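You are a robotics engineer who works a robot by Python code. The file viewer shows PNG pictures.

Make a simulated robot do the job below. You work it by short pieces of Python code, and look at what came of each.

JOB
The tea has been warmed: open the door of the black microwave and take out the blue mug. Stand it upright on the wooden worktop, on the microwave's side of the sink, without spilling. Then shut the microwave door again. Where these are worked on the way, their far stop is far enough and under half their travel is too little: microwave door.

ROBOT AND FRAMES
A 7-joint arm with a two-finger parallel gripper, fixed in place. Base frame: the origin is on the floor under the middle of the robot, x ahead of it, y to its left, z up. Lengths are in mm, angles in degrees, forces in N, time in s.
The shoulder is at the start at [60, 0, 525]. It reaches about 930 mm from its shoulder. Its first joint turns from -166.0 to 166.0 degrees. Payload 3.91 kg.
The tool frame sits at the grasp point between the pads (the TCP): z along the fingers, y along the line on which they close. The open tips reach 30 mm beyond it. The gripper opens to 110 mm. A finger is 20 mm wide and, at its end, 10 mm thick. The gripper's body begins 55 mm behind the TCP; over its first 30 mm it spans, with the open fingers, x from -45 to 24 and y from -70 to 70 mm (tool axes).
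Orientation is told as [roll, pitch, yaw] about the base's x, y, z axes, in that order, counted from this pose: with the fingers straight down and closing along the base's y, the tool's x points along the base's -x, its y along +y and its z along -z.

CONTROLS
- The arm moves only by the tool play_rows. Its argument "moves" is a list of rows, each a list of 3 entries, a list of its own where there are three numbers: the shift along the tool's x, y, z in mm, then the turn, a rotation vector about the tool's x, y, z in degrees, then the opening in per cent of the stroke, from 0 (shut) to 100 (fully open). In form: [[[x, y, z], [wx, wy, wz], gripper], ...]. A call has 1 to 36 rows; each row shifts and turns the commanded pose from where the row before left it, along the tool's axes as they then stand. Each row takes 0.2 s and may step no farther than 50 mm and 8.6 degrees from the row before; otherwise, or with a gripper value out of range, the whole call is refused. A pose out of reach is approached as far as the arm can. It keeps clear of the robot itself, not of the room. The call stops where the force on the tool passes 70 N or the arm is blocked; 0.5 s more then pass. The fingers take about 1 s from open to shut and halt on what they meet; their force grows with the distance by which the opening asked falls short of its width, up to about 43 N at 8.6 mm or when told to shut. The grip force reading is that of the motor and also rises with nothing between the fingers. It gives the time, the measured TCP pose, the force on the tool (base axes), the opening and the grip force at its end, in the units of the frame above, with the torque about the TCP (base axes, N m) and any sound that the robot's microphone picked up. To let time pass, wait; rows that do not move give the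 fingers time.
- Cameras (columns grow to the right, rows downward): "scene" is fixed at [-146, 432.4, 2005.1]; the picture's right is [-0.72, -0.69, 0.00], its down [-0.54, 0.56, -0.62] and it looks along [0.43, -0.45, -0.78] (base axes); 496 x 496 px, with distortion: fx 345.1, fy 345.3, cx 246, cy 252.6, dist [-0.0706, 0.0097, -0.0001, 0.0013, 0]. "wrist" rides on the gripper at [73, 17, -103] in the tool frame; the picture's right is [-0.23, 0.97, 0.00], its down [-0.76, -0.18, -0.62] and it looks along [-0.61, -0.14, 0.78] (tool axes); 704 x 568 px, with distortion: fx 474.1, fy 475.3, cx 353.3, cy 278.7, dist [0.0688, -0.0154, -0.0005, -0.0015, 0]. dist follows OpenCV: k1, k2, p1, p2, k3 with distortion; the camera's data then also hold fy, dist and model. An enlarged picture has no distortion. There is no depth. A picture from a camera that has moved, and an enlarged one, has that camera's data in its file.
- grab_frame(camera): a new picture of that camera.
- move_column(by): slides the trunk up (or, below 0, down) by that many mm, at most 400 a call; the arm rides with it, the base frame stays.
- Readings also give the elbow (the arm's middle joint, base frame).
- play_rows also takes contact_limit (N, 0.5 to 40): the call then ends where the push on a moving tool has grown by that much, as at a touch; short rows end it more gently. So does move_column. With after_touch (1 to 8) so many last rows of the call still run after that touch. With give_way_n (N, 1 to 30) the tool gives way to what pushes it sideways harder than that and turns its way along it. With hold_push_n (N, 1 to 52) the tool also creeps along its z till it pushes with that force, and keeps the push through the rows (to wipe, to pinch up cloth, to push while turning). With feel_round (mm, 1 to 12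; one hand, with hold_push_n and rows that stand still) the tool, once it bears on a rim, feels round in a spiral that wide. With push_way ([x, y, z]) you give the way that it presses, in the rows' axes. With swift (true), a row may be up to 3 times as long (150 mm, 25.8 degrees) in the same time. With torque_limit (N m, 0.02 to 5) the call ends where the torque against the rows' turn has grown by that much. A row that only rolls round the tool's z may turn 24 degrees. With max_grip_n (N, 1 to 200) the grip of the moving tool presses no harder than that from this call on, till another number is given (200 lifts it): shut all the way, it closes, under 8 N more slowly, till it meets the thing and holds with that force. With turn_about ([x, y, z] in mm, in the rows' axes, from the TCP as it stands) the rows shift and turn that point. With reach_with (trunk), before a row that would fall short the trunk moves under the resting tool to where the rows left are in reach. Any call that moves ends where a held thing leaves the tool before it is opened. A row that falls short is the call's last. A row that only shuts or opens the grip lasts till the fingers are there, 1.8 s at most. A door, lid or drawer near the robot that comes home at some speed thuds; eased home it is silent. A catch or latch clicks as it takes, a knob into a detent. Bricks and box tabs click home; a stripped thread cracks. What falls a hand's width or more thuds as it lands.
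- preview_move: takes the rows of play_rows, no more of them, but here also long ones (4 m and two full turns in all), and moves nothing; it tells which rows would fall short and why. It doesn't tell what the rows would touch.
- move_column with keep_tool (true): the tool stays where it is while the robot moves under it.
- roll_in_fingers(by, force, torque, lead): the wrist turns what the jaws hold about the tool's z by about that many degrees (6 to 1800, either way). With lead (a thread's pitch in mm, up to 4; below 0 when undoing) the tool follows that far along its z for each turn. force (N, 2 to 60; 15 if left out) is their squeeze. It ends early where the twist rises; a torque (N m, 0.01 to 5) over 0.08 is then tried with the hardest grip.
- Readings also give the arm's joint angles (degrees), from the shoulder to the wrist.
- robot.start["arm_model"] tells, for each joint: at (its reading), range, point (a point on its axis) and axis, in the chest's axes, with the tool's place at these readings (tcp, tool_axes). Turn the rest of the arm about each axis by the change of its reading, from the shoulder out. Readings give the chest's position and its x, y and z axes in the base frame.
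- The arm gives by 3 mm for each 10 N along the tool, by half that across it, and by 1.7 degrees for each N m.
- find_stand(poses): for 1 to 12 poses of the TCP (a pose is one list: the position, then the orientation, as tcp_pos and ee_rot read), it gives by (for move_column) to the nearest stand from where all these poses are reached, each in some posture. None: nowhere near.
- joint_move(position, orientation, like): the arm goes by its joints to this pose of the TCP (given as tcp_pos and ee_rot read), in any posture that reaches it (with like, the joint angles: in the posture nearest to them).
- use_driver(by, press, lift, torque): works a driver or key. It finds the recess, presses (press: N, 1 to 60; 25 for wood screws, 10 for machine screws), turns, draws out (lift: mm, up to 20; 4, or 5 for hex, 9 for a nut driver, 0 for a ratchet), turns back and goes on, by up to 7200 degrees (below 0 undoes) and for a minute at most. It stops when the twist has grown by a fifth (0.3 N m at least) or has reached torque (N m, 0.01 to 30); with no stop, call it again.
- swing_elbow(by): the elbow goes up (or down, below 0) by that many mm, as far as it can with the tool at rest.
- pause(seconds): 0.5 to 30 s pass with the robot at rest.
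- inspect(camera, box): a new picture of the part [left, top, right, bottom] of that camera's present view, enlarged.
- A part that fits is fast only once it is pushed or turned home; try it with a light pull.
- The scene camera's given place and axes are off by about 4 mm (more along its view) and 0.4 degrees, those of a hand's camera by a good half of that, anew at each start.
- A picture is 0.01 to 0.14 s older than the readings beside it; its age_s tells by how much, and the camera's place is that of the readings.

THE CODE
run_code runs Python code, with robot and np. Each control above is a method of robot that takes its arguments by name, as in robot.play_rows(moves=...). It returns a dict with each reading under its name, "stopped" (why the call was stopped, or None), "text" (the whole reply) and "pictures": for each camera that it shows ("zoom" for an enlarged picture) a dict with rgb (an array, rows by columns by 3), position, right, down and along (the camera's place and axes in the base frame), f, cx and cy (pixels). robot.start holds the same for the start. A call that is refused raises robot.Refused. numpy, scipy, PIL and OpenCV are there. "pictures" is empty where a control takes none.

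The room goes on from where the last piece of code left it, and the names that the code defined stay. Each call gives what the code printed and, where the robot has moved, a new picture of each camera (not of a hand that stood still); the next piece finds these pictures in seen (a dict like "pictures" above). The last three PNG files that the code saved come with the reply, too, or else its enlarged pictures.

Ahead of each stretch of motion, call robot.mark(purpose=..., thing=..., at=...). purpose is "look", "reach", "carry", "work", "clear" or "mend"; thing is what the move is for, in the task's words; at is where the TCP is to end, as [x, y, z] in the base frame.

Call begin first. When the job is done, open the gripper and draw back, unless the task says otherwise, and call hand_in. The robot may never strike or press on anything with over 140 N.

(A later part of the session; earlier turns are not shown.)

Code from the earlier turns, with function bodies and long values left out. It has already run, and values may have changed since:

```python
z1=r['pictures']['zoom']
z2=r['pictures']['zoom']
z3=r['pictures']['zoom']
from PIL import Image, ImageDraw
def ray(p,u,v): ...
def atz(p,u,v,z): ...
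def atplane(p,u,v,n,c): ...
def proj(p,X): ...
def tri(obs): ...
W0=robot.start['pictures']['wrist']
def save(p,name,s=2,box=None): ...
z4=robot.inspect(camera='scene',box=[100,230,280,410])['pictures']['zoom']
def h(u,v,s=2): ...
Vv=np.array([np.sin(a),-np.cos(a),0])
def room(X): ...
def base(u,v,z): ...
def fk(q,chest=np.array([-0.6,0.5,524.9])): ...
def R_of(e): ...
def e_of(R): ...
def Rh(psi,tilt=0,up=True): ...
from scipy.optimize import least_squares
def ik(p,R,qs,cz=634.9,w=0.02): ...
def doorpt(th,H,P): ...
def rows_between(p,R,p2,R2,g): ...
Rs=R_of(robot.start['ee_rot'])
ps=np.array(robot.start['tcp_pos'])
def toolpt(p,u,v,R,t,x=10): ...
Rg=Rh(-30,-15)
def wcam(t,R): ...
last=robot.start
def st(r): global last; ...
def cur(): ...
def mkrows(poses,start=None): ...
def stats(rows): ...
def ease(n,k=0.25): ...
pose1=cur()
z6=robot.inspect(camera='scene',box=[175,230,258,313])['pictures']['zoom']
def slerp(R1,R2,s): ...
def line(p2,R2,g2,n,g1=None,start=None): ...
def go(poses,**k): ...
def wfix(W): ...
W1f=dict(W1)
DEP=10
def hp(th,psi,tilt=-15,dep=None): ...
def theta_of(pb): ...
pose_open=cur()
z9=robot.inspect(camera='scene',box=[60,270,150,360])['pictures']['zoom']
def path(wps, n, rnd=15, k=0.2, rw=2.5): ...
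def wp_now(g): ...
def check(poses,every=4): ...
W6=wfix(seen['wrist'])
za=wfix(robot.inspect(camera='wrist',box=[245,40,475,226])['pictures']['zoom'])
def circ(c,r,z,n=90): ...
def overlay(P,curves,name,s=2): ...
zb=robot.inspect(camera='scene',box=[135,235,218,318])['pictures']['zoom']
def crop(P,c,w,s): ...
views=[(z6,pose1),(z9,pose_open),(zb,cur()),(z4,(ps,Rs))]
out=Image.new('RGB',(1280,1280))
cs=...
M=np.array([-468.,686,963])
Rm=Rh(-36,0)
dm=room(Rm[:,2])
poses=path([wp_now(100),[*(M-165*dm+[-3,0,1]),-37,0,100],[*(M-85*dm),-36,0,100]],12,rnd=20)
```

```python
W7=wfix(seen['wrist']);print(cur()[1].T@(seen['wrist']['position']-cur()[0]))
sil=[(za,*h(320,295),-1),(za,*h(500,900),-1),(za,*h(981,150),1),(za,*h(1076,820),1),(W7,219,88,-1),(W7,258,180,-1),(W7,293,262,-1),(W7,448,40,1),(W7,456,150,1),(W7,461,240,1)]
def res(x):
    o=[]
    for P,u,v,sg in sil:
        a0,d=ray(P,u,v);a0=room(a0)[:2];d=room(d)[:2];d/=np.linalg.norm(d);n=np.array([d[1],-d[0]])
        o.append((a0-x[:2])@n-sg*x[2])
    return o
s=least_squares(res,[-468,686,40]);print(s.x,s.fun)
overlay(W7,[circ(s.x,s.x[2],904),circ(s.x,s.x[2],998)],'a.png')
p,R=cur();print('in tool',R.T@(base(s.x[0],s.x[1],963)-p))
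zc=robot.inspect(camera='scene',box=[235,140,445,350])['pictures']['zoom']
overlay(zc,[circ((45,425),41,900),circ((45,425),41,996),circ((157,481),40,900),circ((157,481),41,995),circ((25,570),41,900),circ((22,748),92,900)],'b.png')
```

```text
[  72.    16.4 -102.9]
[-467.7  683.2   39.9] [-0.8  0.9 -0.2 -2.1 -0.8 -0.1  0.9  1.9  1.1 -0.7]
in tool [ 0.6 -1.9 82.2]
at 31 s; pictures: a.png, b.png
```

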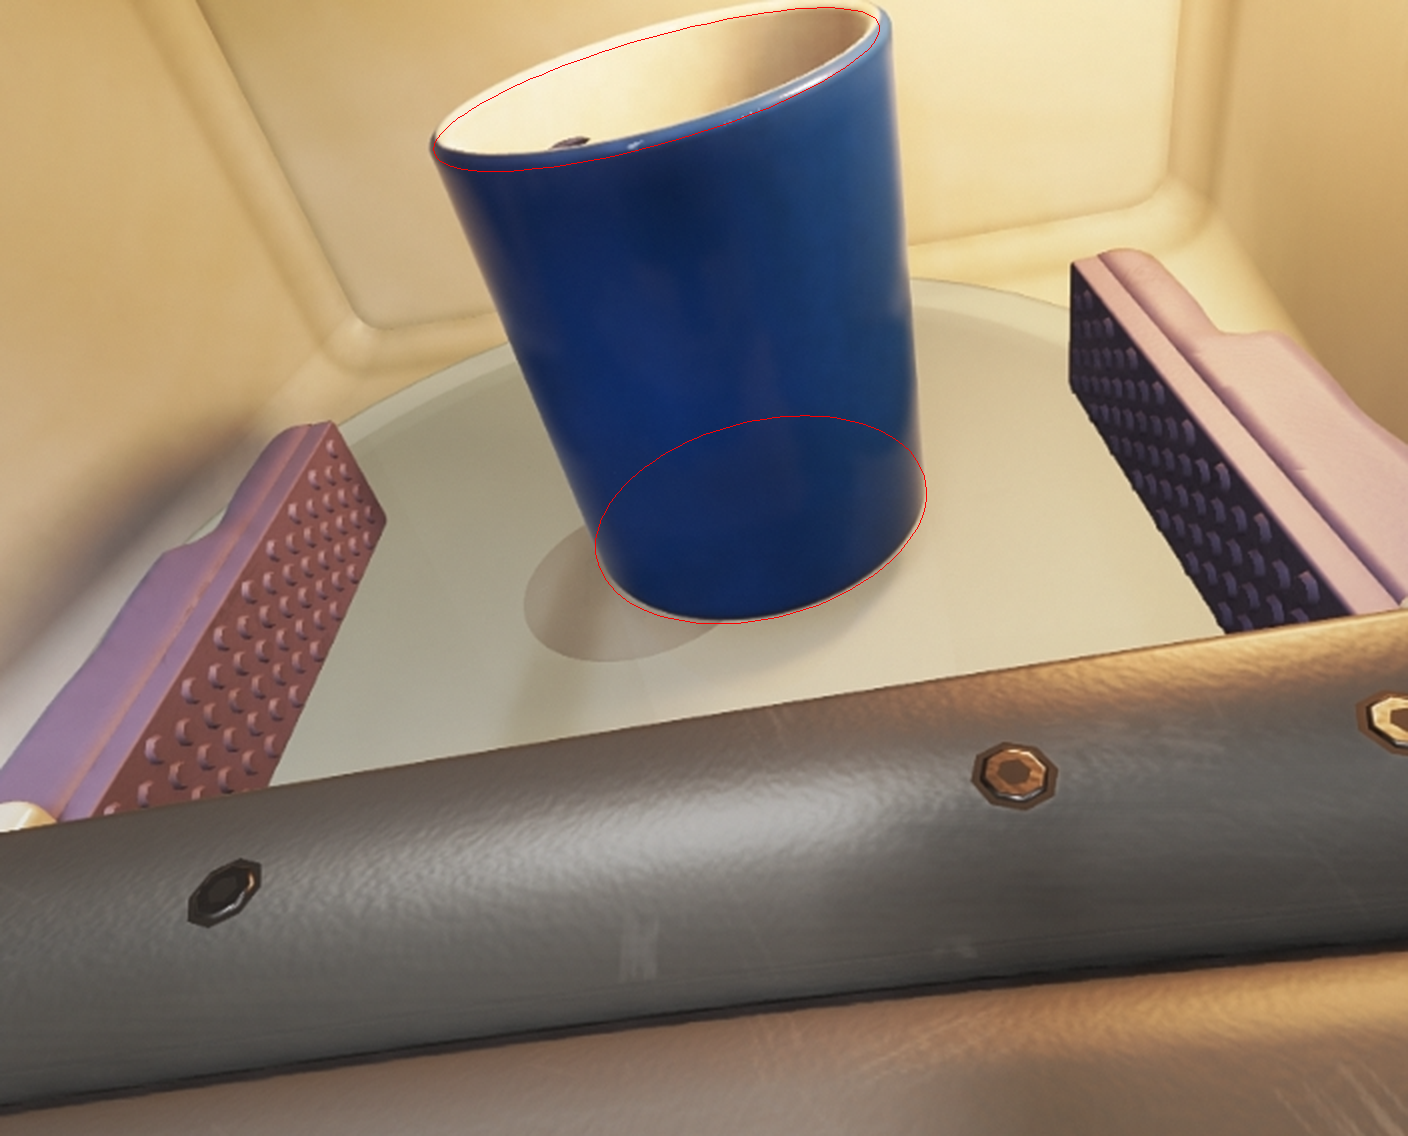

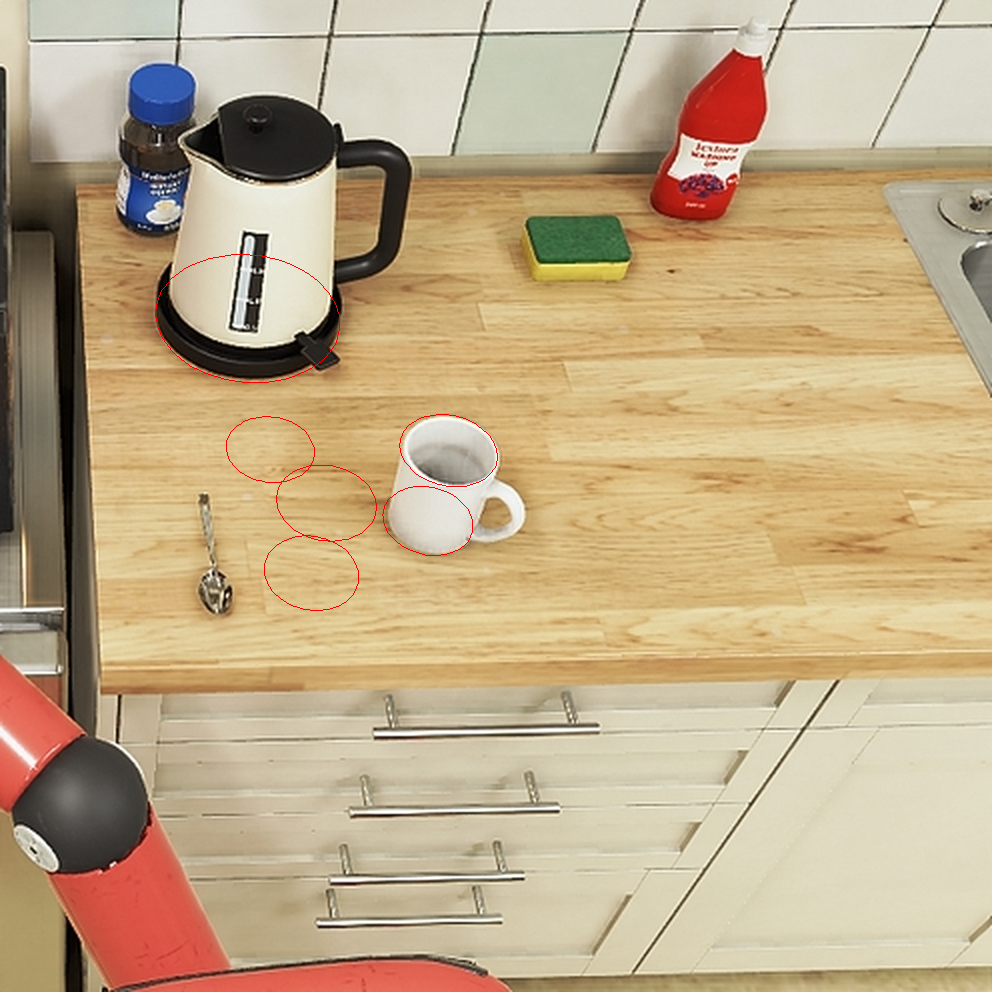

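```python
M=np.array([-468.5,684,963])
robot.mark(purpose='reach',thing='blue mug',at=list(map(float,base(*M))))
go(line(base(*M),Rm,100,8)+[(base(*M),Rm,0)],max_grip_n=32)
```

```text
rows (9, np.float64(13.433558706606723), np.float64(0.03609471752140999))
stopped None | t 35.0 room [-470.   684.9  962. ] rot [178.5, 90.0, -37.6] F(room) [ 1.  -0.6  2.6] M [0.11, 0.05, 0.05] gap 78.2 grip 26.1
  q [1.6, 34.5, -2.5, 54.7, -87.6, 32.4, -91.1] elbow [-209.1  220.8  921.3] chest [2.2, 0.4, 634.1]
  >> joints allow a turn about the tool's z of: [260.0, -80.0]
at 35 s; pictures: scene, wrist
```

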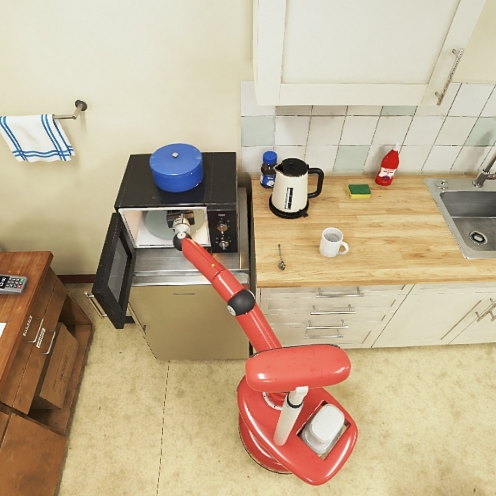

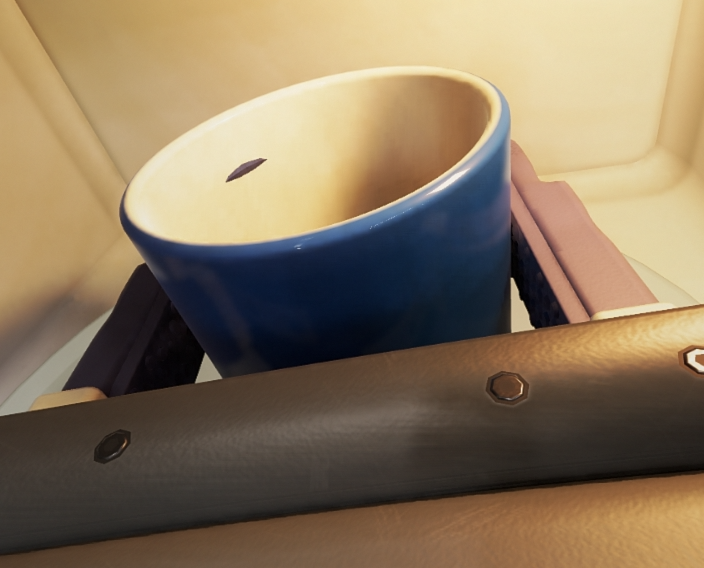

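```python
W8=wfix(seen['wrist'])
X,e=tri([(W1f,634,100),(zc,*h(76,185))]);print('worktop corner',room(X),e)
PL=np.array([38.,435,959])
robot.mark(purpose='carry',thing='blue mug',at=list(map(float,base(*PL))))
w0=wp_now(0);m0=np.array(w0[:3])
poses=path([w0,[*(m0+[0,0,13]),-36,0,0],[*(m0-185*dm+[0,0,14]),-36,0,0],[-425,410,990,-39,0,0],[-340,345,1000,-50,0,0],[-210,345,1002,-62,0,0],[-70,395,1002,-70,0,0],[25,425,995,-70,0,0]],35,rnd=22,k=.18)
# the first rows rise straight up before the mug moves sideways
poses=[(base(*(m0+[0,0,3])),poses[0][1],0)]+[(np.r_[pp[:2],max(pp[2],m0[2]+min(13,7+4*i))],RR,g) for i,(pp,RR,g) in enumerate(poses)]
ok=check(poses,2)
```

```text
worktop corner [-144.   950.8  905.2] [0.9572151697407303, 0.9572151697407311]
1 [-469.7  682.9  969. ] 0 [  1.9  35.2  -1.7  52.8 -86.   32.9 -93.7] 0.0 el [-209.3  223.6  919.1] wr [-438.3  480.4  969. ]
3 [-467.8  670.6  975. ] 0 [  1.1  33.1  -1.9  55.5 -86.8  33.4 -92.7] 0.0 el [-204.2  213.4  928.2] wr [-436.2  468.1  975. ]
5 [-462.7  638.2  975.1] 0 [ -1.7  27.6  -3.1  64.5 -91.5  34.9 -86.4] 0.0 el [-190.5  185.8  949.5] wr [-431.   435.6  975.2]
7 [-454.7  587.2  975.5] 0 [ -5.4  20.2  -3.1  75.7 -96.4  38.7 -80.5] 0.0 el [-167.2  149.2  973.4] wr [-423.   384.7  975.6]
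9 [-446.4  534.2  975.9] 0 [ -8.8  13.6  -1.9  85.  -98.7  43.6 -77.5] 0.0 el [-141.5  117.1  990.2] wr [-414.8  331.6  975.9]
11 [-437.7  481.5  979.4] 0 [-12.2   8.    0.2  91.8 -98.4  49.8 -77.2] 0.0 el [-116.8   90.7 1000.7] wr [-408.6  278.6  979.4]
13 [-427.2  430.2  986.9] 0 [-15.5   3.4   2.8  96.2 -96.4  57.4 -78.7] 0.0 el [ -94.5   70.  1006.7] wr [-404.4  226.5  987. ]
15 [-398.8  390.4  993. ] 0 [-17.6  -1.3   5.  100.5 -94.2  65.3 -79.9] 0.0 el [ -69.    52.7 1010.4] wr [-389.8  185.6  993. ]
17 [-357.6  359.7  997.8] 0 [-18.7  -6.2   6.6 104.7 -91.9  73.  -81.1] 0.0 el [ -40.8   36.8 1011.5] wr [-367.5  154.9  997.8]
19 [-310.4  345.5 1000.4] 0 [-18.3 -11.1   6.8 108.9 -90.5  77.6 -82. ] 0.0 el [ -12.1   22.2 1009.8] wr [-338.2  142.4 1000.4]
21 [-258.2  345.  1001.3] 0 [-16.8 -16.1   5.2 113.  -89.9  79.2 -82.9] 0.0 el [  16.1    7.1 1005.4] wr [-303.1  145.  1001.3]
23 [-206.3  348.7 1001.9] 0 [-15.  -20.7   2.7 116.5 -90.1  79.5 -84.2] 0.0 el [ 41.7  -8.2 998.7] wr [-266.5  152.7 1001.9]
25 [-155.9  364.3 1002. ] 0 [-13.  -24.6  -1.8 119.1 -91.9  76.5 -85.4] 0.0 el [ 62.  -21.5 991.3] wr [-226.7  171.9 1002. ]
27 [-105.8  382.2 1002. ] 0 [-10.9 -27.6  -7.1 120.8 -94.4  72.7 -86.5] 0.0 el [ 77.2 -32.9 984.3] wr [-186.   193.5 1002. ]
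29 [ -55.4  399.5 1000.7] 0 [ -9.1 -30.4 -13.1 122.  -97.6  67.8 -87.5] 0.0 el [ 91.1 -43.5 976.8] wr [-141.8  213.6 1000.7]
31 [-12.4 413.2 997.8] 0 [  -8.2  -33.   -19.   122.9 -101.    62.3  -88.5] 0.0 el [104.8 -52.4 968.7] wr [-99.4 227.5 997.8]
33 [ 14.4 421.7 995.8] 0 [  -7.8  -34.3  -22.9  123.1 -103.2   58.8  -89. ] 0.0 el [112.4 -56.7 964. ] wr [-72.6 236.  995.8]
35 [ 25. 425. 995.] 0 [  -7.7  -34.8  -24.4  123.  -104.2   57.4  -89.2] 0.0 el [115.2 -58.  962.3] wr [-62.  239.4 995. ]
every row is in reach (36, np.float64(26.851189459051874), np.float64(2.647261141332191))
at 35 s; pictures: scene, wrist
```

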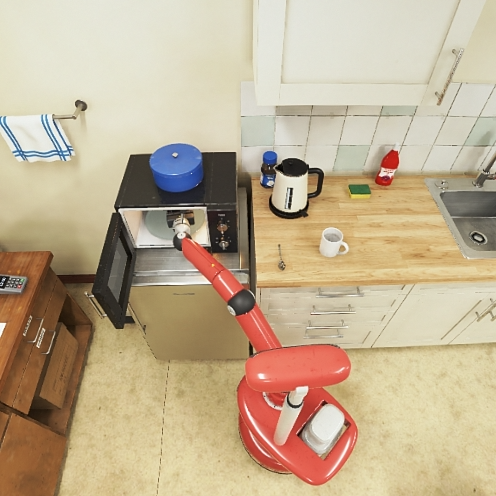

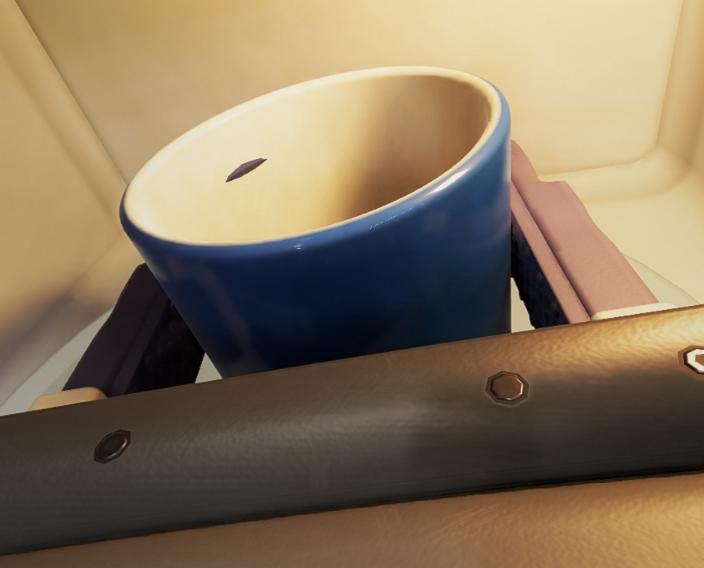

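```python
go(poses)
zd=robot.inspect(camera='scene',box=[260,205,360,305])['pictures']['zoom'];save(zd,'a.png')
```

```text
rows (36, np.float64(26.851189459051874), np.float64(2.647261141332191))
stopped None | t 43.1 room [ 26.1 424.8 995.6] rot [146.5, 89.7, -103.0] F(room) [ 0.1 -0.6 -5.1] M [-0.02, 0.03, -0.01] gap 78.2 grip 25.2
  q [-8.1, -35.2, -24.8, 123.0, -104.6, 57.1, -89.6] elbow [115.9 -57.8 963.4] chest [-0.5, 1.3, 635.3]
  >> joints allow a turn about the tool's z of: [290.0, -80.0]
at 43 s; pictures: scene, wrist, a.png
```

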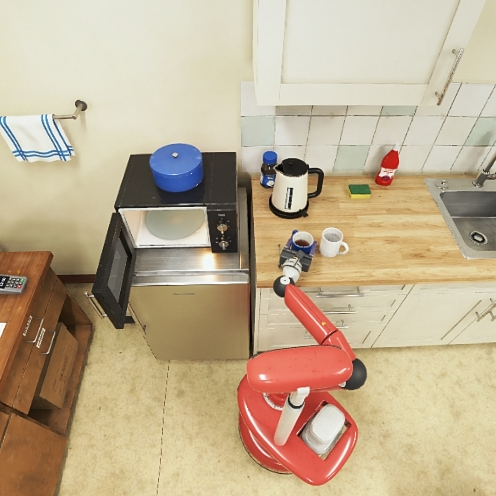

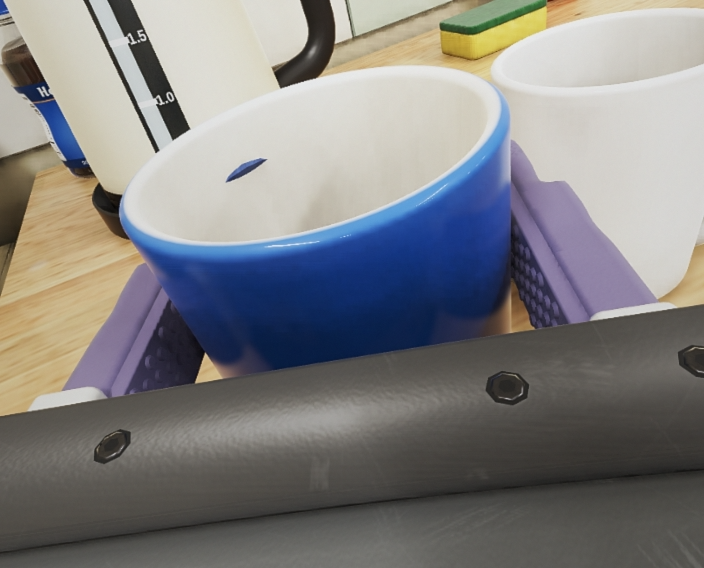

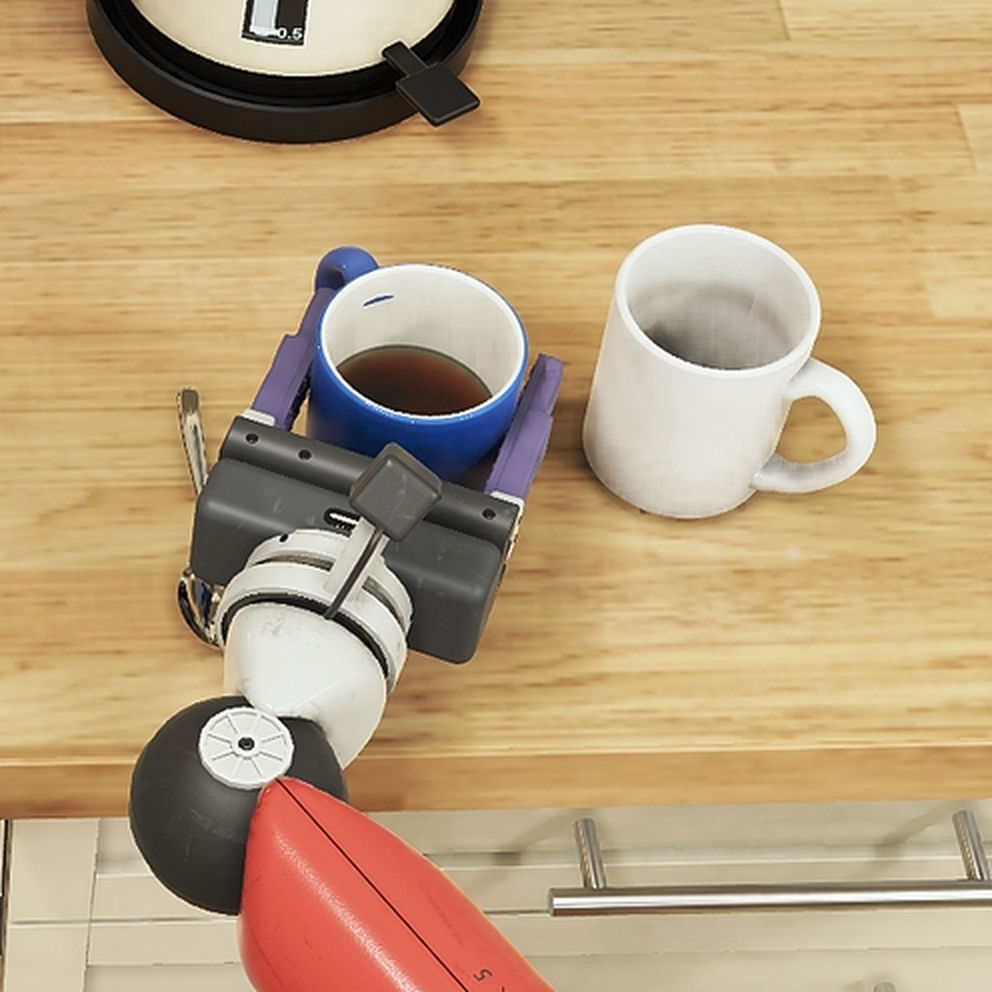

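```python
W9=wfix(seen['wrist']);p,R=cur()
print('blue rim by scene',room(atz(zd,*h(422,341),1031)),'tcp',room(p))
print('white rim by scene',room(atz(zd,*h(718,299),997)),'spoon bowl',room(atz(zc,*h(216,593),906)),room(atz(zc,*h(233,593),906)))
for z in (992,997,1002):
    P=np.array([room(atz(W9,*q,z))[:2] for q in [(492,68),(520,42),(580,20),(660,8),(520,86),(580,89),(650,80),(700,67)]])
    s=least_squares(lambda x:np.linalg.norm(P-x[:2],axis=1)-x[2],[150,480,40]);print(z,s.x)
```

```text
blue rim by scene [  30.2  428.9 1031. ] tcp [ 26.1 424.8 995.6]
white rim by scene [158.6 477.2 997. ] spoon bowl [-41.4 400.4 906. ] [-26.7 400.1 906. ]
992 [184.2 493.8  48.2]
997 [172.1 482.6  45.1]
1002 [159.9 471.5  41.9]
at 43 s; pictures: none, as the robot has not moved
```

```python
Rp=Rh(-70,0);PL=np.array([35.,427,962])
robot.mark(purpose='carry',thing='blue mug',at=list(map(float,base(*PL))))
p,R=cur();pa=base(35,427,972)
poses=[(p+(pa-p)*s,slerp(R,Rp,s),0) for s in np.linspace(0,1,7)[1:]]+[(base(35,427,z),Rp,0) for z in np.arange(970,950,-1.5)]
go(poses,contact_limit=3.5)
```

```text
rows (20, np.float64(4.2225069792747645), np.float64(0.09718244995330479))
stopped stopped in row 10: the force on the tool changed by as much as was asked; the commanded pose now lies on the row's line, as far along as the tool got | t 45.6 room [ 36.5 427.2 970.9] rot [-109.2, 89.7, 0.7] F(room) [ 0.1 -0.  -5.1] M [0.0, 0.04, 0.04] gap 78.2 grip 25.9
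  q [-7.3, -35.5, -26.7, 126.9, -108.1, 56.4, -84.7] elbow [118.6 -59.7 959.8] chest [-0.5, 1.2, 635.2]
  >> joints allow a turn about the tool's z of: [290.0, -90.0]
  >> stopped in row 10: the force on the tool changed by as much as was asked; the commanded pose now lies on the row's line, as far along as the tool got
at 46 s; pictures: scene, wrist
```

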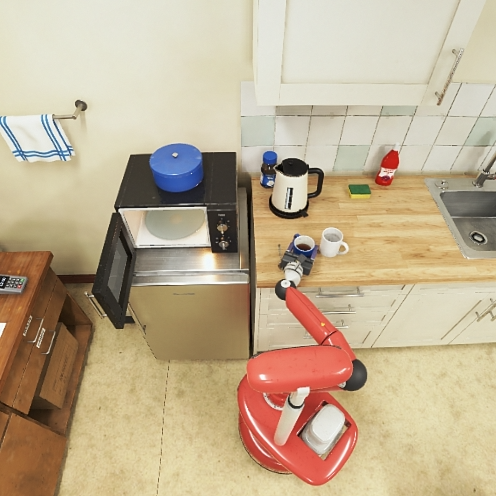

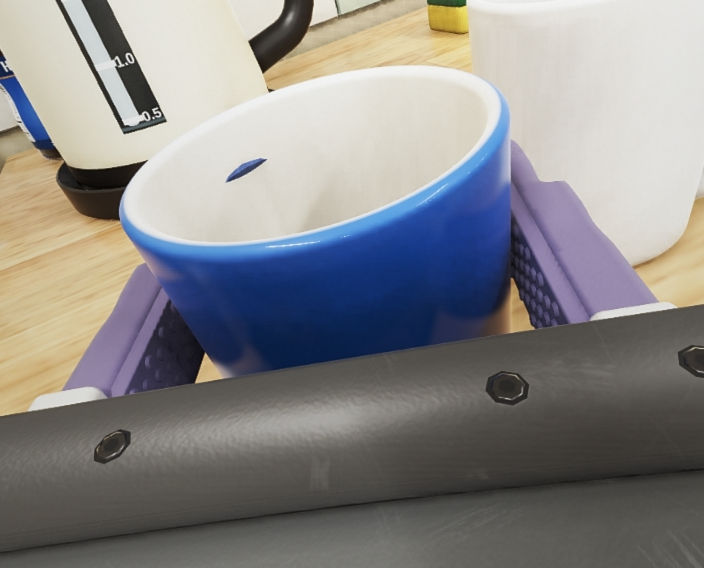

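```python
st(robot.play_rows(moves=[[[-0.7,0,0],[0,0,0],0]]*4+[[[0,0,0],[0,0,0],0]]*2,contact_limit=14))
```

```text
stopped None | t 47.0 room [ 36.3 427.  970.8] rot [-140.1, 89.9, -30.2] F(room) [-0.9  3.   6.2] M [0.06, 0.2, 0.01] gap 78.2 grip 25.6
  q [-7.2, -35.5, -26.7, 127.0, -108.2, 56.3, -84.7] elbow [118.6 -59.7 959.8] chest [-0.5, 1.5, 635.4]
  >> mean force: [2.19, -1.44, 6.0]
  >> joints allow a turn about the tool's z of: [290.0, -90.0]
at 47 s; pictures: scene, wrist
```

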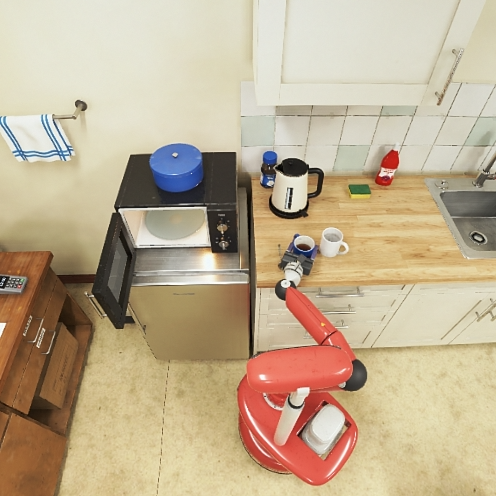

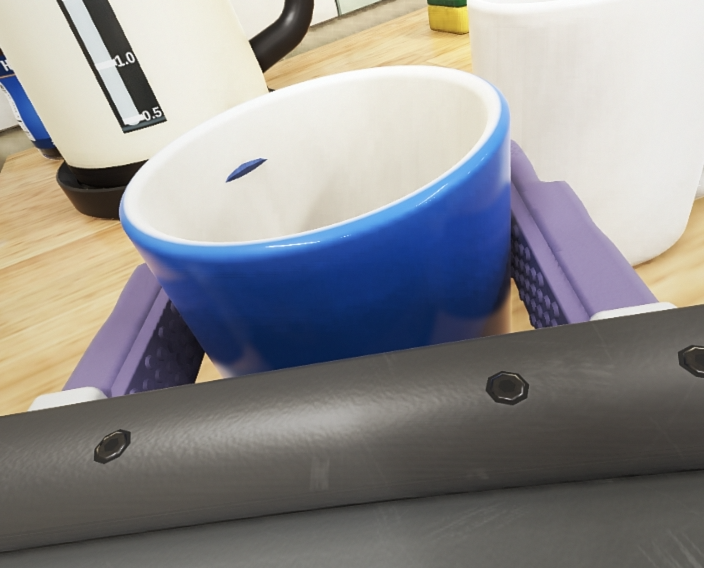

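```python
p,R=cur();w0=wp_now(92);m0=np.array(w0[:3]);dp=room(Rp[:,2])
robot.mark(purpose='clear',thing='blue mug',at=list(map(float,base(*(m0-100*dp+[0,0,15])))))
full=path([w0,[*(m0-112*dp+[0,0,16]),-70,0,92],[-150,295,990,-60,-3,75],[-400,185,978,-44,-10,40],[-570,88,965,-36,-14,22],[-692,85,962,-35,-15,22]],34,rnd=14,k=.18)
poses=[(p,R,80),(p,R,92)]+full
if check(poses,2):
    # the mug is clear after the first rows; from there on the move is the reach for the door
    mc=m0[:2]
    for pp,RR,g in full[:12]:
        print(round(min(np.linalg.norm(room(pp+RR@[0,sg*g*.55,zz])[:2]-mc) for sg in(-1,1) for zz in(0,15,32))-41,1),end=' ')
```

```text
1 [ 36.3 427.  970.8] 92 [  -7.2  -35.6  -26.7  126.9 -108.1   56.3  -84.9] 0.0 el [119.1 -61.6 959.3] wr [-51.  241.5 970.5]
3 [ 30.9 415.4 972.6] 92 [  -6.7  -36.8  -24.4  127.7 -106.5   57.8  -86.1] 0.0 el [122.5 -67.8 955.5] wr [-56.3 229.9 972.4]
5 [ 17.3 386.3 977.2] 92 [  -5.9  -39.7  -18.6  129.3 -102.4   61.7  -88.8] 0.0 el [130.  -82.1 946.2] wr [-69.9 200.7 977.1]
7 [ -5.1 340.3 984.5] 92 [ -5.3 -43.3  -9.6 130.7 -95.7  68.  -92.4] 0.0 el [ 138.9 -100.4  933.1] wr [-91.9 154.6 984.4]
9 [-53.7 316.2 987.8] 87 [ -6.3 -42.   -1.7 130.7 -91.7  71.9 -91.1] 0.0 el [132.5 -96.5 938.7] wr [-130.6  126.2  984.5]
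11 [-111.3  303.5  989.1] 80 [ -7.8 -37.9   4.8 129.5 -89.8  74.4 -87.6] 0.0 el [115.5 -81.7 953.9] wr [-174.2  108.6  981.4]
13 [-167.7  287.1  989.1] 73 [ -9.1 -33.1  11.3 127.6 -88.6  77.3 -84.1] 0.0 el [ 94.3 -66.  969.1] wr [-217.1   88.5  976.6]
15 [-221.9  263.4  986.5] 65 [-10.1 -28.   18.4 125.4 -87.8  81.5 -80.6] 0.0 el [ 69.5 -50.2 982.7] wr [-259.1   62.6  968.7]
17 [-276.1  239.5  983.9] 57 [-11.1 -21.8  25.1 122.  -88.3  86.1 -77.5] 0.0 el [ 38.1 -31.  995.6] wr [-301.    37.4  960.7]
19 [-330.2  215.7  981.3] 50 [-12.4 -14.5  31.2 117.6 -90.3  91.3 -75. ] 0.0 el [   0.1   -8.1 1005.8] wr [-342.9   13.1  952.7]
21 [-384.4  191.8  978.7] 42 [-14.4  -6.2  36.3 112.3 -94.1  97.  -73.7] 0.0 el [ -44.6   17.8 1010.7] wr [-384.8  -10.4  944.7]
23 [-436.8  164.   975.2] 36 [-18.4   3.1  39.9 105.7 -99.2 103.8 -73.9] 0.0 el [ -96.6   42.5 1007.5] wr [-427.5  -37.1  936.6]
25 [-488.4  134.5  971.2] 31 [ -24.2   12.5   41.1   97.9 -105.6  109.6  -75.8] 0.0 el [-152.3   57.7  994.6] wr [-470.8  -65.1  928.4]
27 [-540.1  105.1  967.3] 25 [ -30.8   21.3   40.3   88.8 -112.5  112.6  -79.2] 0.0 el [-205.6   58.6  973.6] wr [-514.1  -92.7  920.2]
29 [-595.2   87.5  964.4] 22 [ -36.8   30.    37.9   77.1 -119.2  112.   -83.7] 0.0 el [-255.9   49.9  944.6] wr [-563.8 -108.8  914.1]
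31 [-647.    86.1  963.1] 22 [ -41.3   38.3   35.    63.2 -124.5  108.5  -88.9] 0.0 el [-298.9   37.1  910. ] wr [-614.2 -109.5  911.3]
33 [-679.3   85.3  962.3] 22 [ -44.6   44.2   33.1   52.1 -127.5  105.   -92.9] 0.0 el [-325.8   23.6  881.5] wr [-645.6 -109.9  909.6]
35 [-692.   85.  962.] 22 [ -46.1   46.9   32.3   46.8 -128.7  103.3  -94.8] 0.0 el [-336.7   16.4  867.6] wr [-657.9 -110.1  909. ]
every row is in reach (36, np.float64(29.799337964585206), np.float64(2.1663956560737923))
9.7 9.6 9.9 11.2 21.2 40.1 53.7 63.6 80.4 102.4 127.7 156.2
at 47 s; pictures: scene, wrist
```

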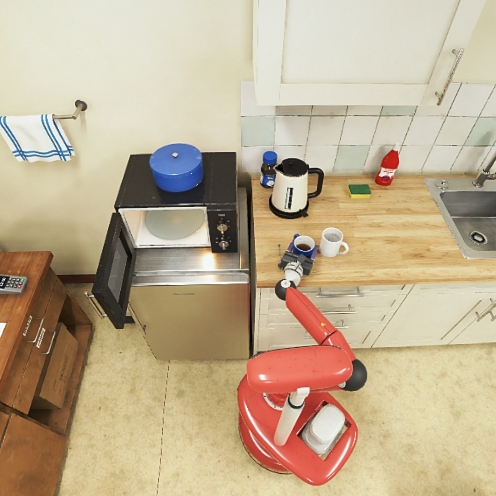

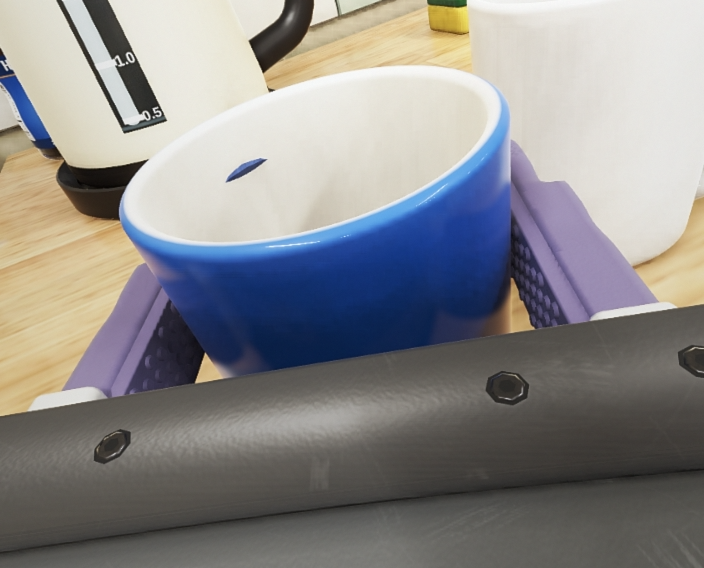

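```python
p,R=cur();pb=base(*(m0-95*dp+[0,0,15]))
robot.mark(purpose='clear',thing='blue mug',at=list(map(float,pb)))
go([(p,R,92)]+line(pb,Rp,92,7))
if last['stopped'] is None:
    robot.mark(purpose='reach',thing='microwave door handle',at=list(map(float,pose_open[0])))
    poses=path([wp_now(92),[-150,300,987,-58,-3,75],[-400,185,978,-40,-10,40],[-580,88,965,-33,-14,22],[-692,85,962,-35,-15,22]],24,rnd=18,k=.2)
    if check(poses,6): go(poses)
ze=robot.inspect(camera='scene',box=[260,205,360,305])['pictures']['zoom'];save(ze,'a.png')
zf=robot.inspect(camera='scene',box=[60,270,150,360])['pictures']['zoom'];save(zf,'b.png')
```

```text
rows (8, np.float64(17.7427732610828), np.float64(0.0260894910203971))
stopped None | t 50.5 room [ -4.9 343.5 982.2] rot [-102.8, 89.7, 7.0] F(room) [-0.4 -0.7  0.3] M [0.02, 0.02, 0.01] gap 101.3 grip 0.1
  q [-5.0, -42.9, -9.8, 130.8, -96.0, 67.8, -91.6] elbow [135.9 -99.9 933.9] chest [-0.9, 1.7, 634.8]
  >> joints allow a turn about the tool's z of: [260.0, -80.0]
5 [-142.4  301.7  986.5] 76 [ -9.6 -35.8   6.6 129.4 -90.3  73.6 -85.3] 0.0 el [109.4 -71.1 960.7] wr [-191.2  102.9  976.3]
11 [-348.2  208.8  979.9] 47 [-14.5 -13.9  30.8 117.8 -91.9  88.8 -74. ] 0.0 el [  -1.3   -4.3 1006.5] wr [-344.1    6.1  949.4]
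17 [-550.1  104.2  967.2] 25 [ -31.7   20.8   38.7   89.2 -112.5  108.9  -78.2] 0.0 el [-203.1   56.1  974.9] wr [-513.   -91.8  919.9]
23 [-692.   85.  962.] 22 [ -46.7   46.7   30.7   46.8 -127.4  102.8  -94.4] 0.0 el [-335.8   14.3  868.6] wr [-657.9 -110.1  909. ]
every row is in reach (24, np.float64(38.070463110320304), np.float64(3.0528419497614454))
rows (24, np.float64(38.070463110320304), np.float64(3.0528419497614454))
stopped None | t 56.3 room [-694.4   82.   962.3] rot [-179.6, 75.3, -34.8] F(room) [ 0.5  0.6 -0.3] M [-0.01, -0.01, -0.01] gap 24.8 grip 0.1
  q [-48.5, 45.4, 26.4, 47.3, -123.6, 102.1, -93.4] elbow [-334.     7.9  873.2] chest [1.8, 1.8, 634.5]
  >> joints allow a turn about the tool's z of: [280.0, -80.0]
at 56 s; pictures: scene, wrist, a.png, b.png
```

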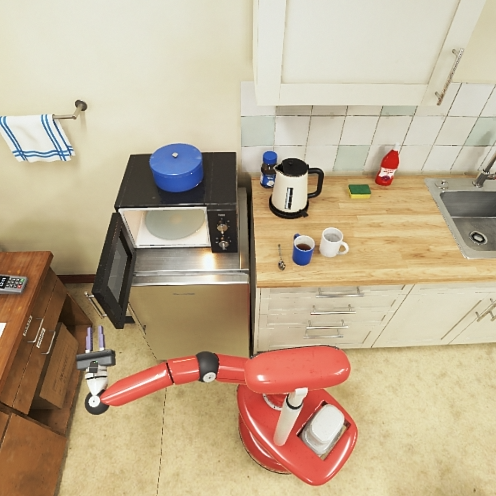

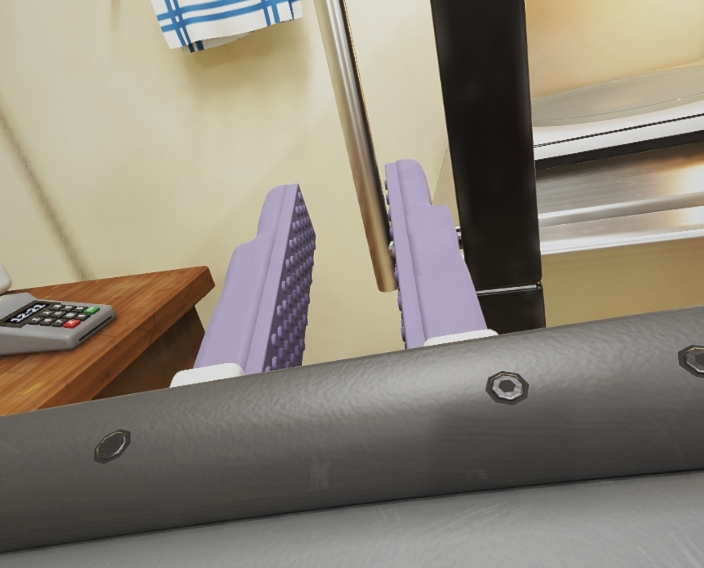

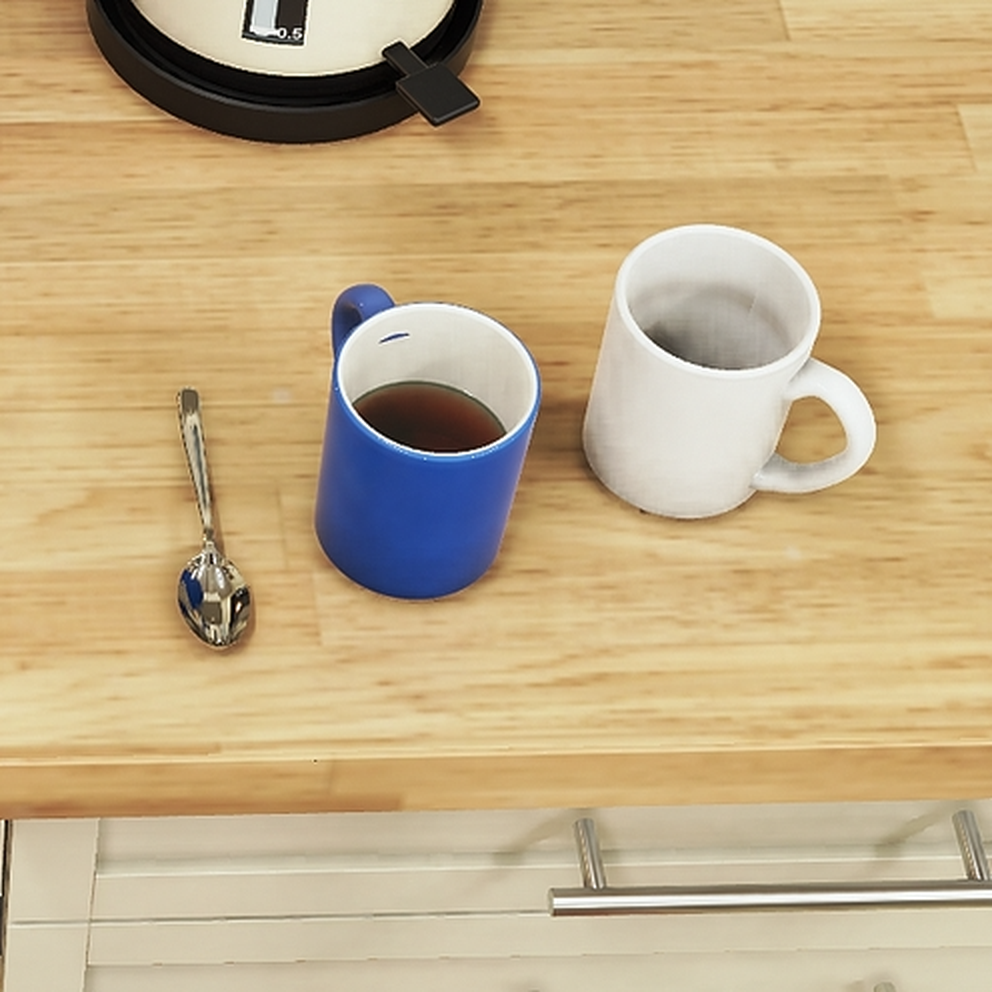

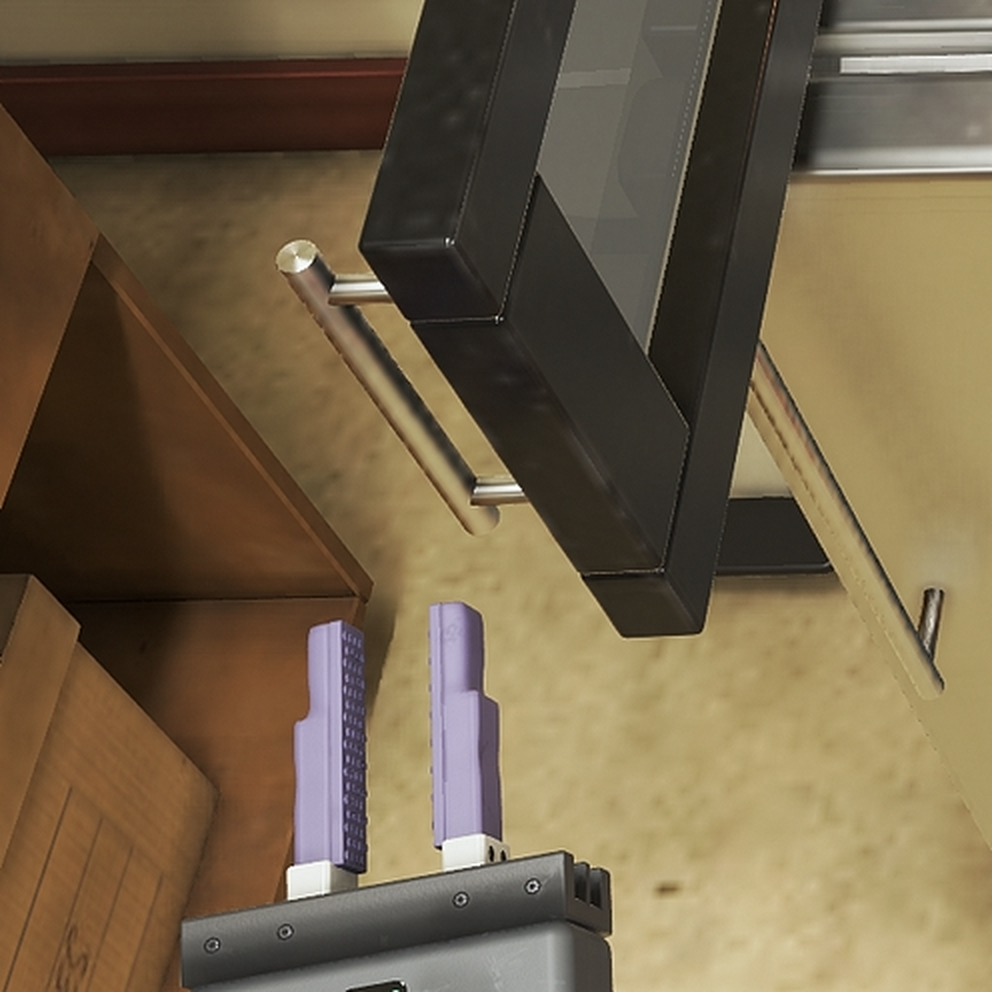

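```python
pg2=base(-704.5,166,967.8);Rg2=Rh(-35,-15)
robot.mark(purpose='reach',thing='microwave door handle',at=list(map(float,pg2)))
go(line(pg2,Rg2,22,7)+[(pg2,Rg2,0)],max_grip_n=10)
```

```text
rows (8, np.float64(15.63355588921458), np.float64(0.06786862963030021))
stopped None | t 59.2 room [-702.4  166.   968. ] rot [179.3, 74.8, -35.3] F(room) [-1.1  1.6 -0.3] M [0.12, -0.02, 0.04] gap 11.8 grip 8.3
  q [-39.8, 43.8, 27.3, 49.7, -123.7, 94.7, -91.1] elbow [-327.3   52.6  881.3] chest [2.3, 1.4, 634.1]
  >> joints allow a turn about the tool's z of: [270.0, -80.0]
at 59 s; pictures: scene, wrist
```

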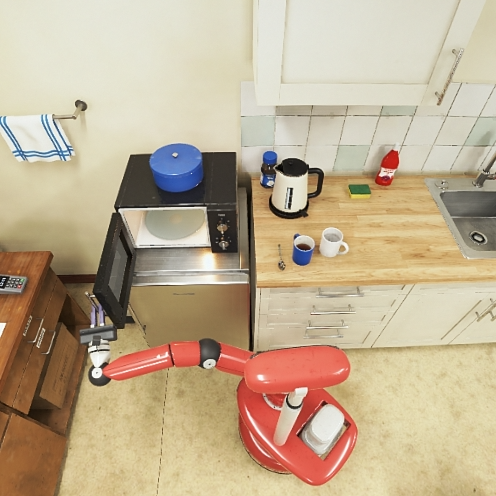

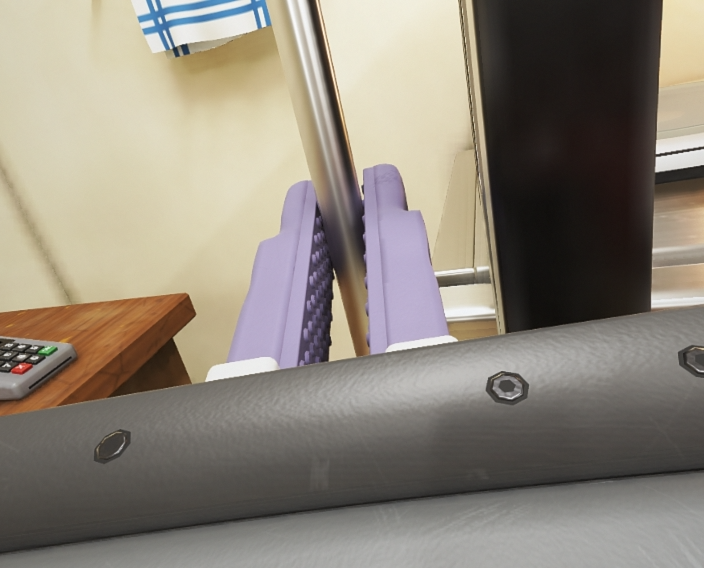

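```python
p,R=cur();t0=theta_of(room(p+R[:,2]*DEP));print(t0)
robot.mark(purpose='work',thing='microwave door',at=list(map(float,hp(0,-30)[0])))
off=p-hp(t0[0],-35)[0]
poses=[(hp(t0[0]+(5-t0[0])*s,-35+5*s)[0]+off*(1-s),Rh(-35+5*s,-15),0) for s in ease(32,.2)]
if check(poses,8): go(poses)
```

```text
(np.float64(87.82293843987856), np.float64(320.7627666222449), np.float64(318.5215848258953))
7 [-612.8  171.2  968. ] 0 [ -31.9   27.5   30.1   78.5 -117.2   99.   -79.6] 0.0 el [-242.4   69.5  952.4] wr [-575.4  -23.3  914.9]
15 [-485.   228.1  968. ] 0 [ -19.7    4.7   28.1  107.3 -109.6   87.4  -67.1] 0.0 el [-107.3   53.5 1005.6] wr [-442.5   34.7  914.9]
23 [-393.3  334.   967.9] 0 [  -9.6   -8.3   15.5  120.3 -117.2   65.6  -56.4] 0.0 el [ -33.1   23.6 1011. ] wr [-345.7  141.8  914.9]
31 [-362.2  418.3  967.9] 0 [  -3.6   -6.9    6.4  119.3 -129.4   54.   -47. ] 0.0 el [ -38.7   33.9 1011.4] wr [-311.3  226.9  914.9]
every row is in reach (32, np.float64(17.653966670054782), np.float64(0.4433586899576443))
rows (32, np.float64(17.653966670054782), np.float64(0.4433586899576443))
stopped None | t 65.9 room [-360.5  418.5  967.8] rot [-180.1, 75.0, -30.2] F(room) [0.  0.  2.6] M [-0.2, -0.05, 0.06] gap 11.9 grip 9.1
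  q [-2.6, -7.2, 7.2, 119.5, -129.4, 53.9, -46.8] elbow [ -38.3   32.5 1010.9] chest [1.0, 1.0, 633.6]
  >> joints allow a turn about the tool's z of: [220.0, -120.0]
at 66 s; pictures: scene, wrist
```

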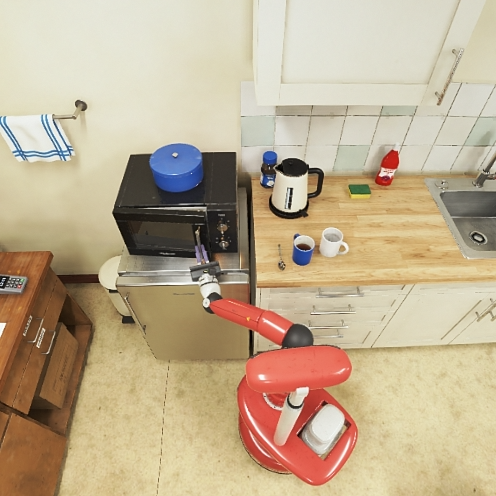

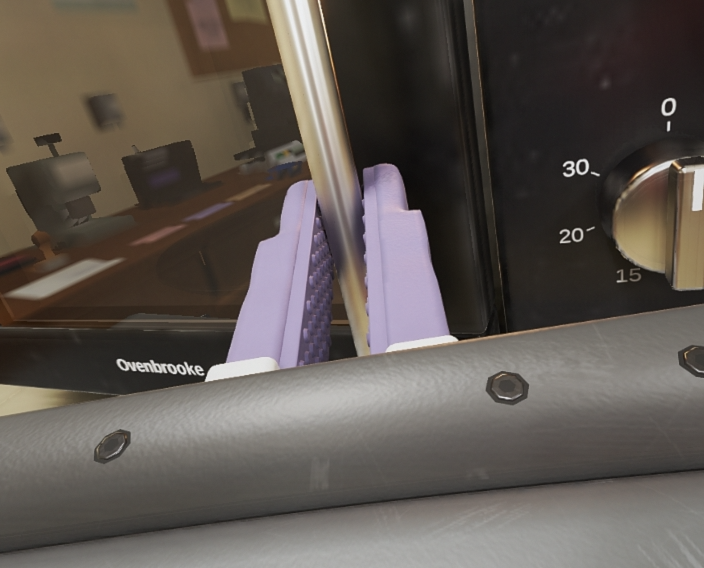

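```python
p,R=cur();off=p-hp(5,-30)[0];off=base(room(off)[0],0,0)
poses=[(hp(t,-30)[0]+off,Rg,0) for t in (4.4,3.6,2.8,2.1,1.5,1.0,0.6,0.2,-0.1,-0.4,-0.6)]
go(poses,max_grip_n=25,contact_limit=22)
zg=robot.inspect(camera='scene',box=[170,190,255,275])['pictures']['zoom']
Image.fromarray(np.hstack([z3['rgb'],zg['rgb']]).astype(np.uint8)).save('a.png')
```

```text
rows (11, np.float64(4.447364188377669), np.float64(0.10659721510554332))
stopped None | t 68.3 room [-357.3  445.5  966.9] rot [-179.9, 75.3, -29.9] F(room) [-1.4 -7.4  0.2] M [0.02, 0.04, -0.02] gap 11.8 grip 26.4
  q [-1.0, -5.4, 4.9, 117.5, -132.6, 50.7, -44.2] elbow [ -48.4   42.2 1011.9] chest [0.7, 1.5, 633.5]
  >> joints allow a turn about the tool's z of: [210.0, -130.0]
  >> heard: click
at 68 s; pictures: scene, wrist, a.png
```

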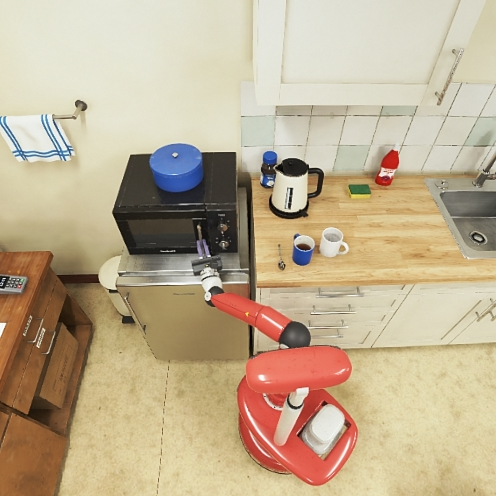

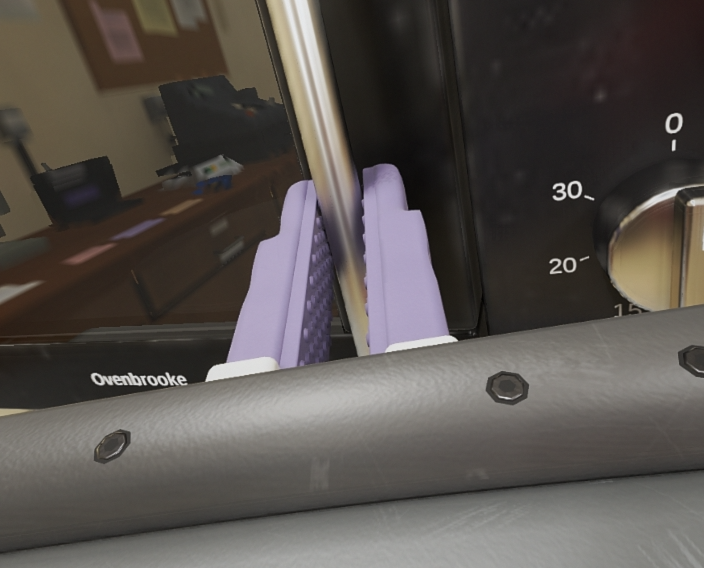

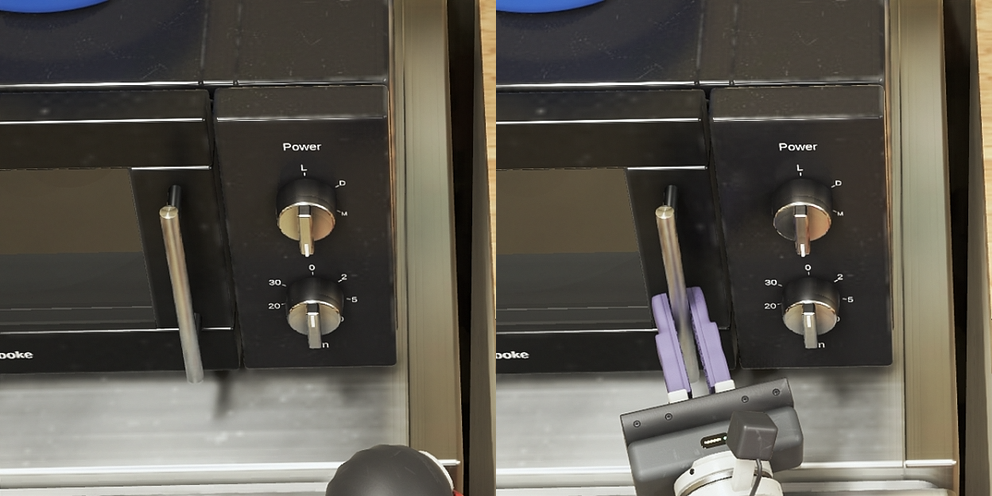

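```python
p,R=cur();pe=base(-322,315,970)
robot.mark(purpose='clear',thing='microwave door handle',at=list(map(float,pe)))
poses=[(p-R[:,2]*2,R,26)]+[(p-R[:,2]*2*(1-s)+(pe-p)*s,Rg,float(np.interp(s,[0,.25,.9],[26,26,100]))) for s in ease(9)]
go(poses)
zh=robot.inspect(camera='scene',box=[100,130,260,290])['pictures']['zoom']
zi=robot.inspect(camera='scene',box=[230,130,410,310])['pictures']['zoom']
Image.fromarray(np.vstack([np.hstack([z1['rgb'],zh['rgb']]),np.hstack([z2['rgb'],zi['rgb']])]).astype(np.uint8)).save('a.png')
```

```text
rows (10, np.float64(19.132190230570526), np.float64(0.30111115890489343))
stopped None | t 71.3 room [-320.3  315.8  968.7] rot [-179.8, 74.7, -29.9] F(room) [-1.1  0.2  0.5] M [0.01, -0.04, 0.0] gap 109.9 grip 0.0
  q [-5.8, -21.5, 14.0, 130.6, -118.1, 57.9, -54.3] elbow [ 30.6 -31.1 994.8] chest [0.5, 1.1, 633.6]
  >> joints allow a turn about the tool's z of: [230.0, -120.0]
at 71 s; pictures: scene, wrist, a.png
```

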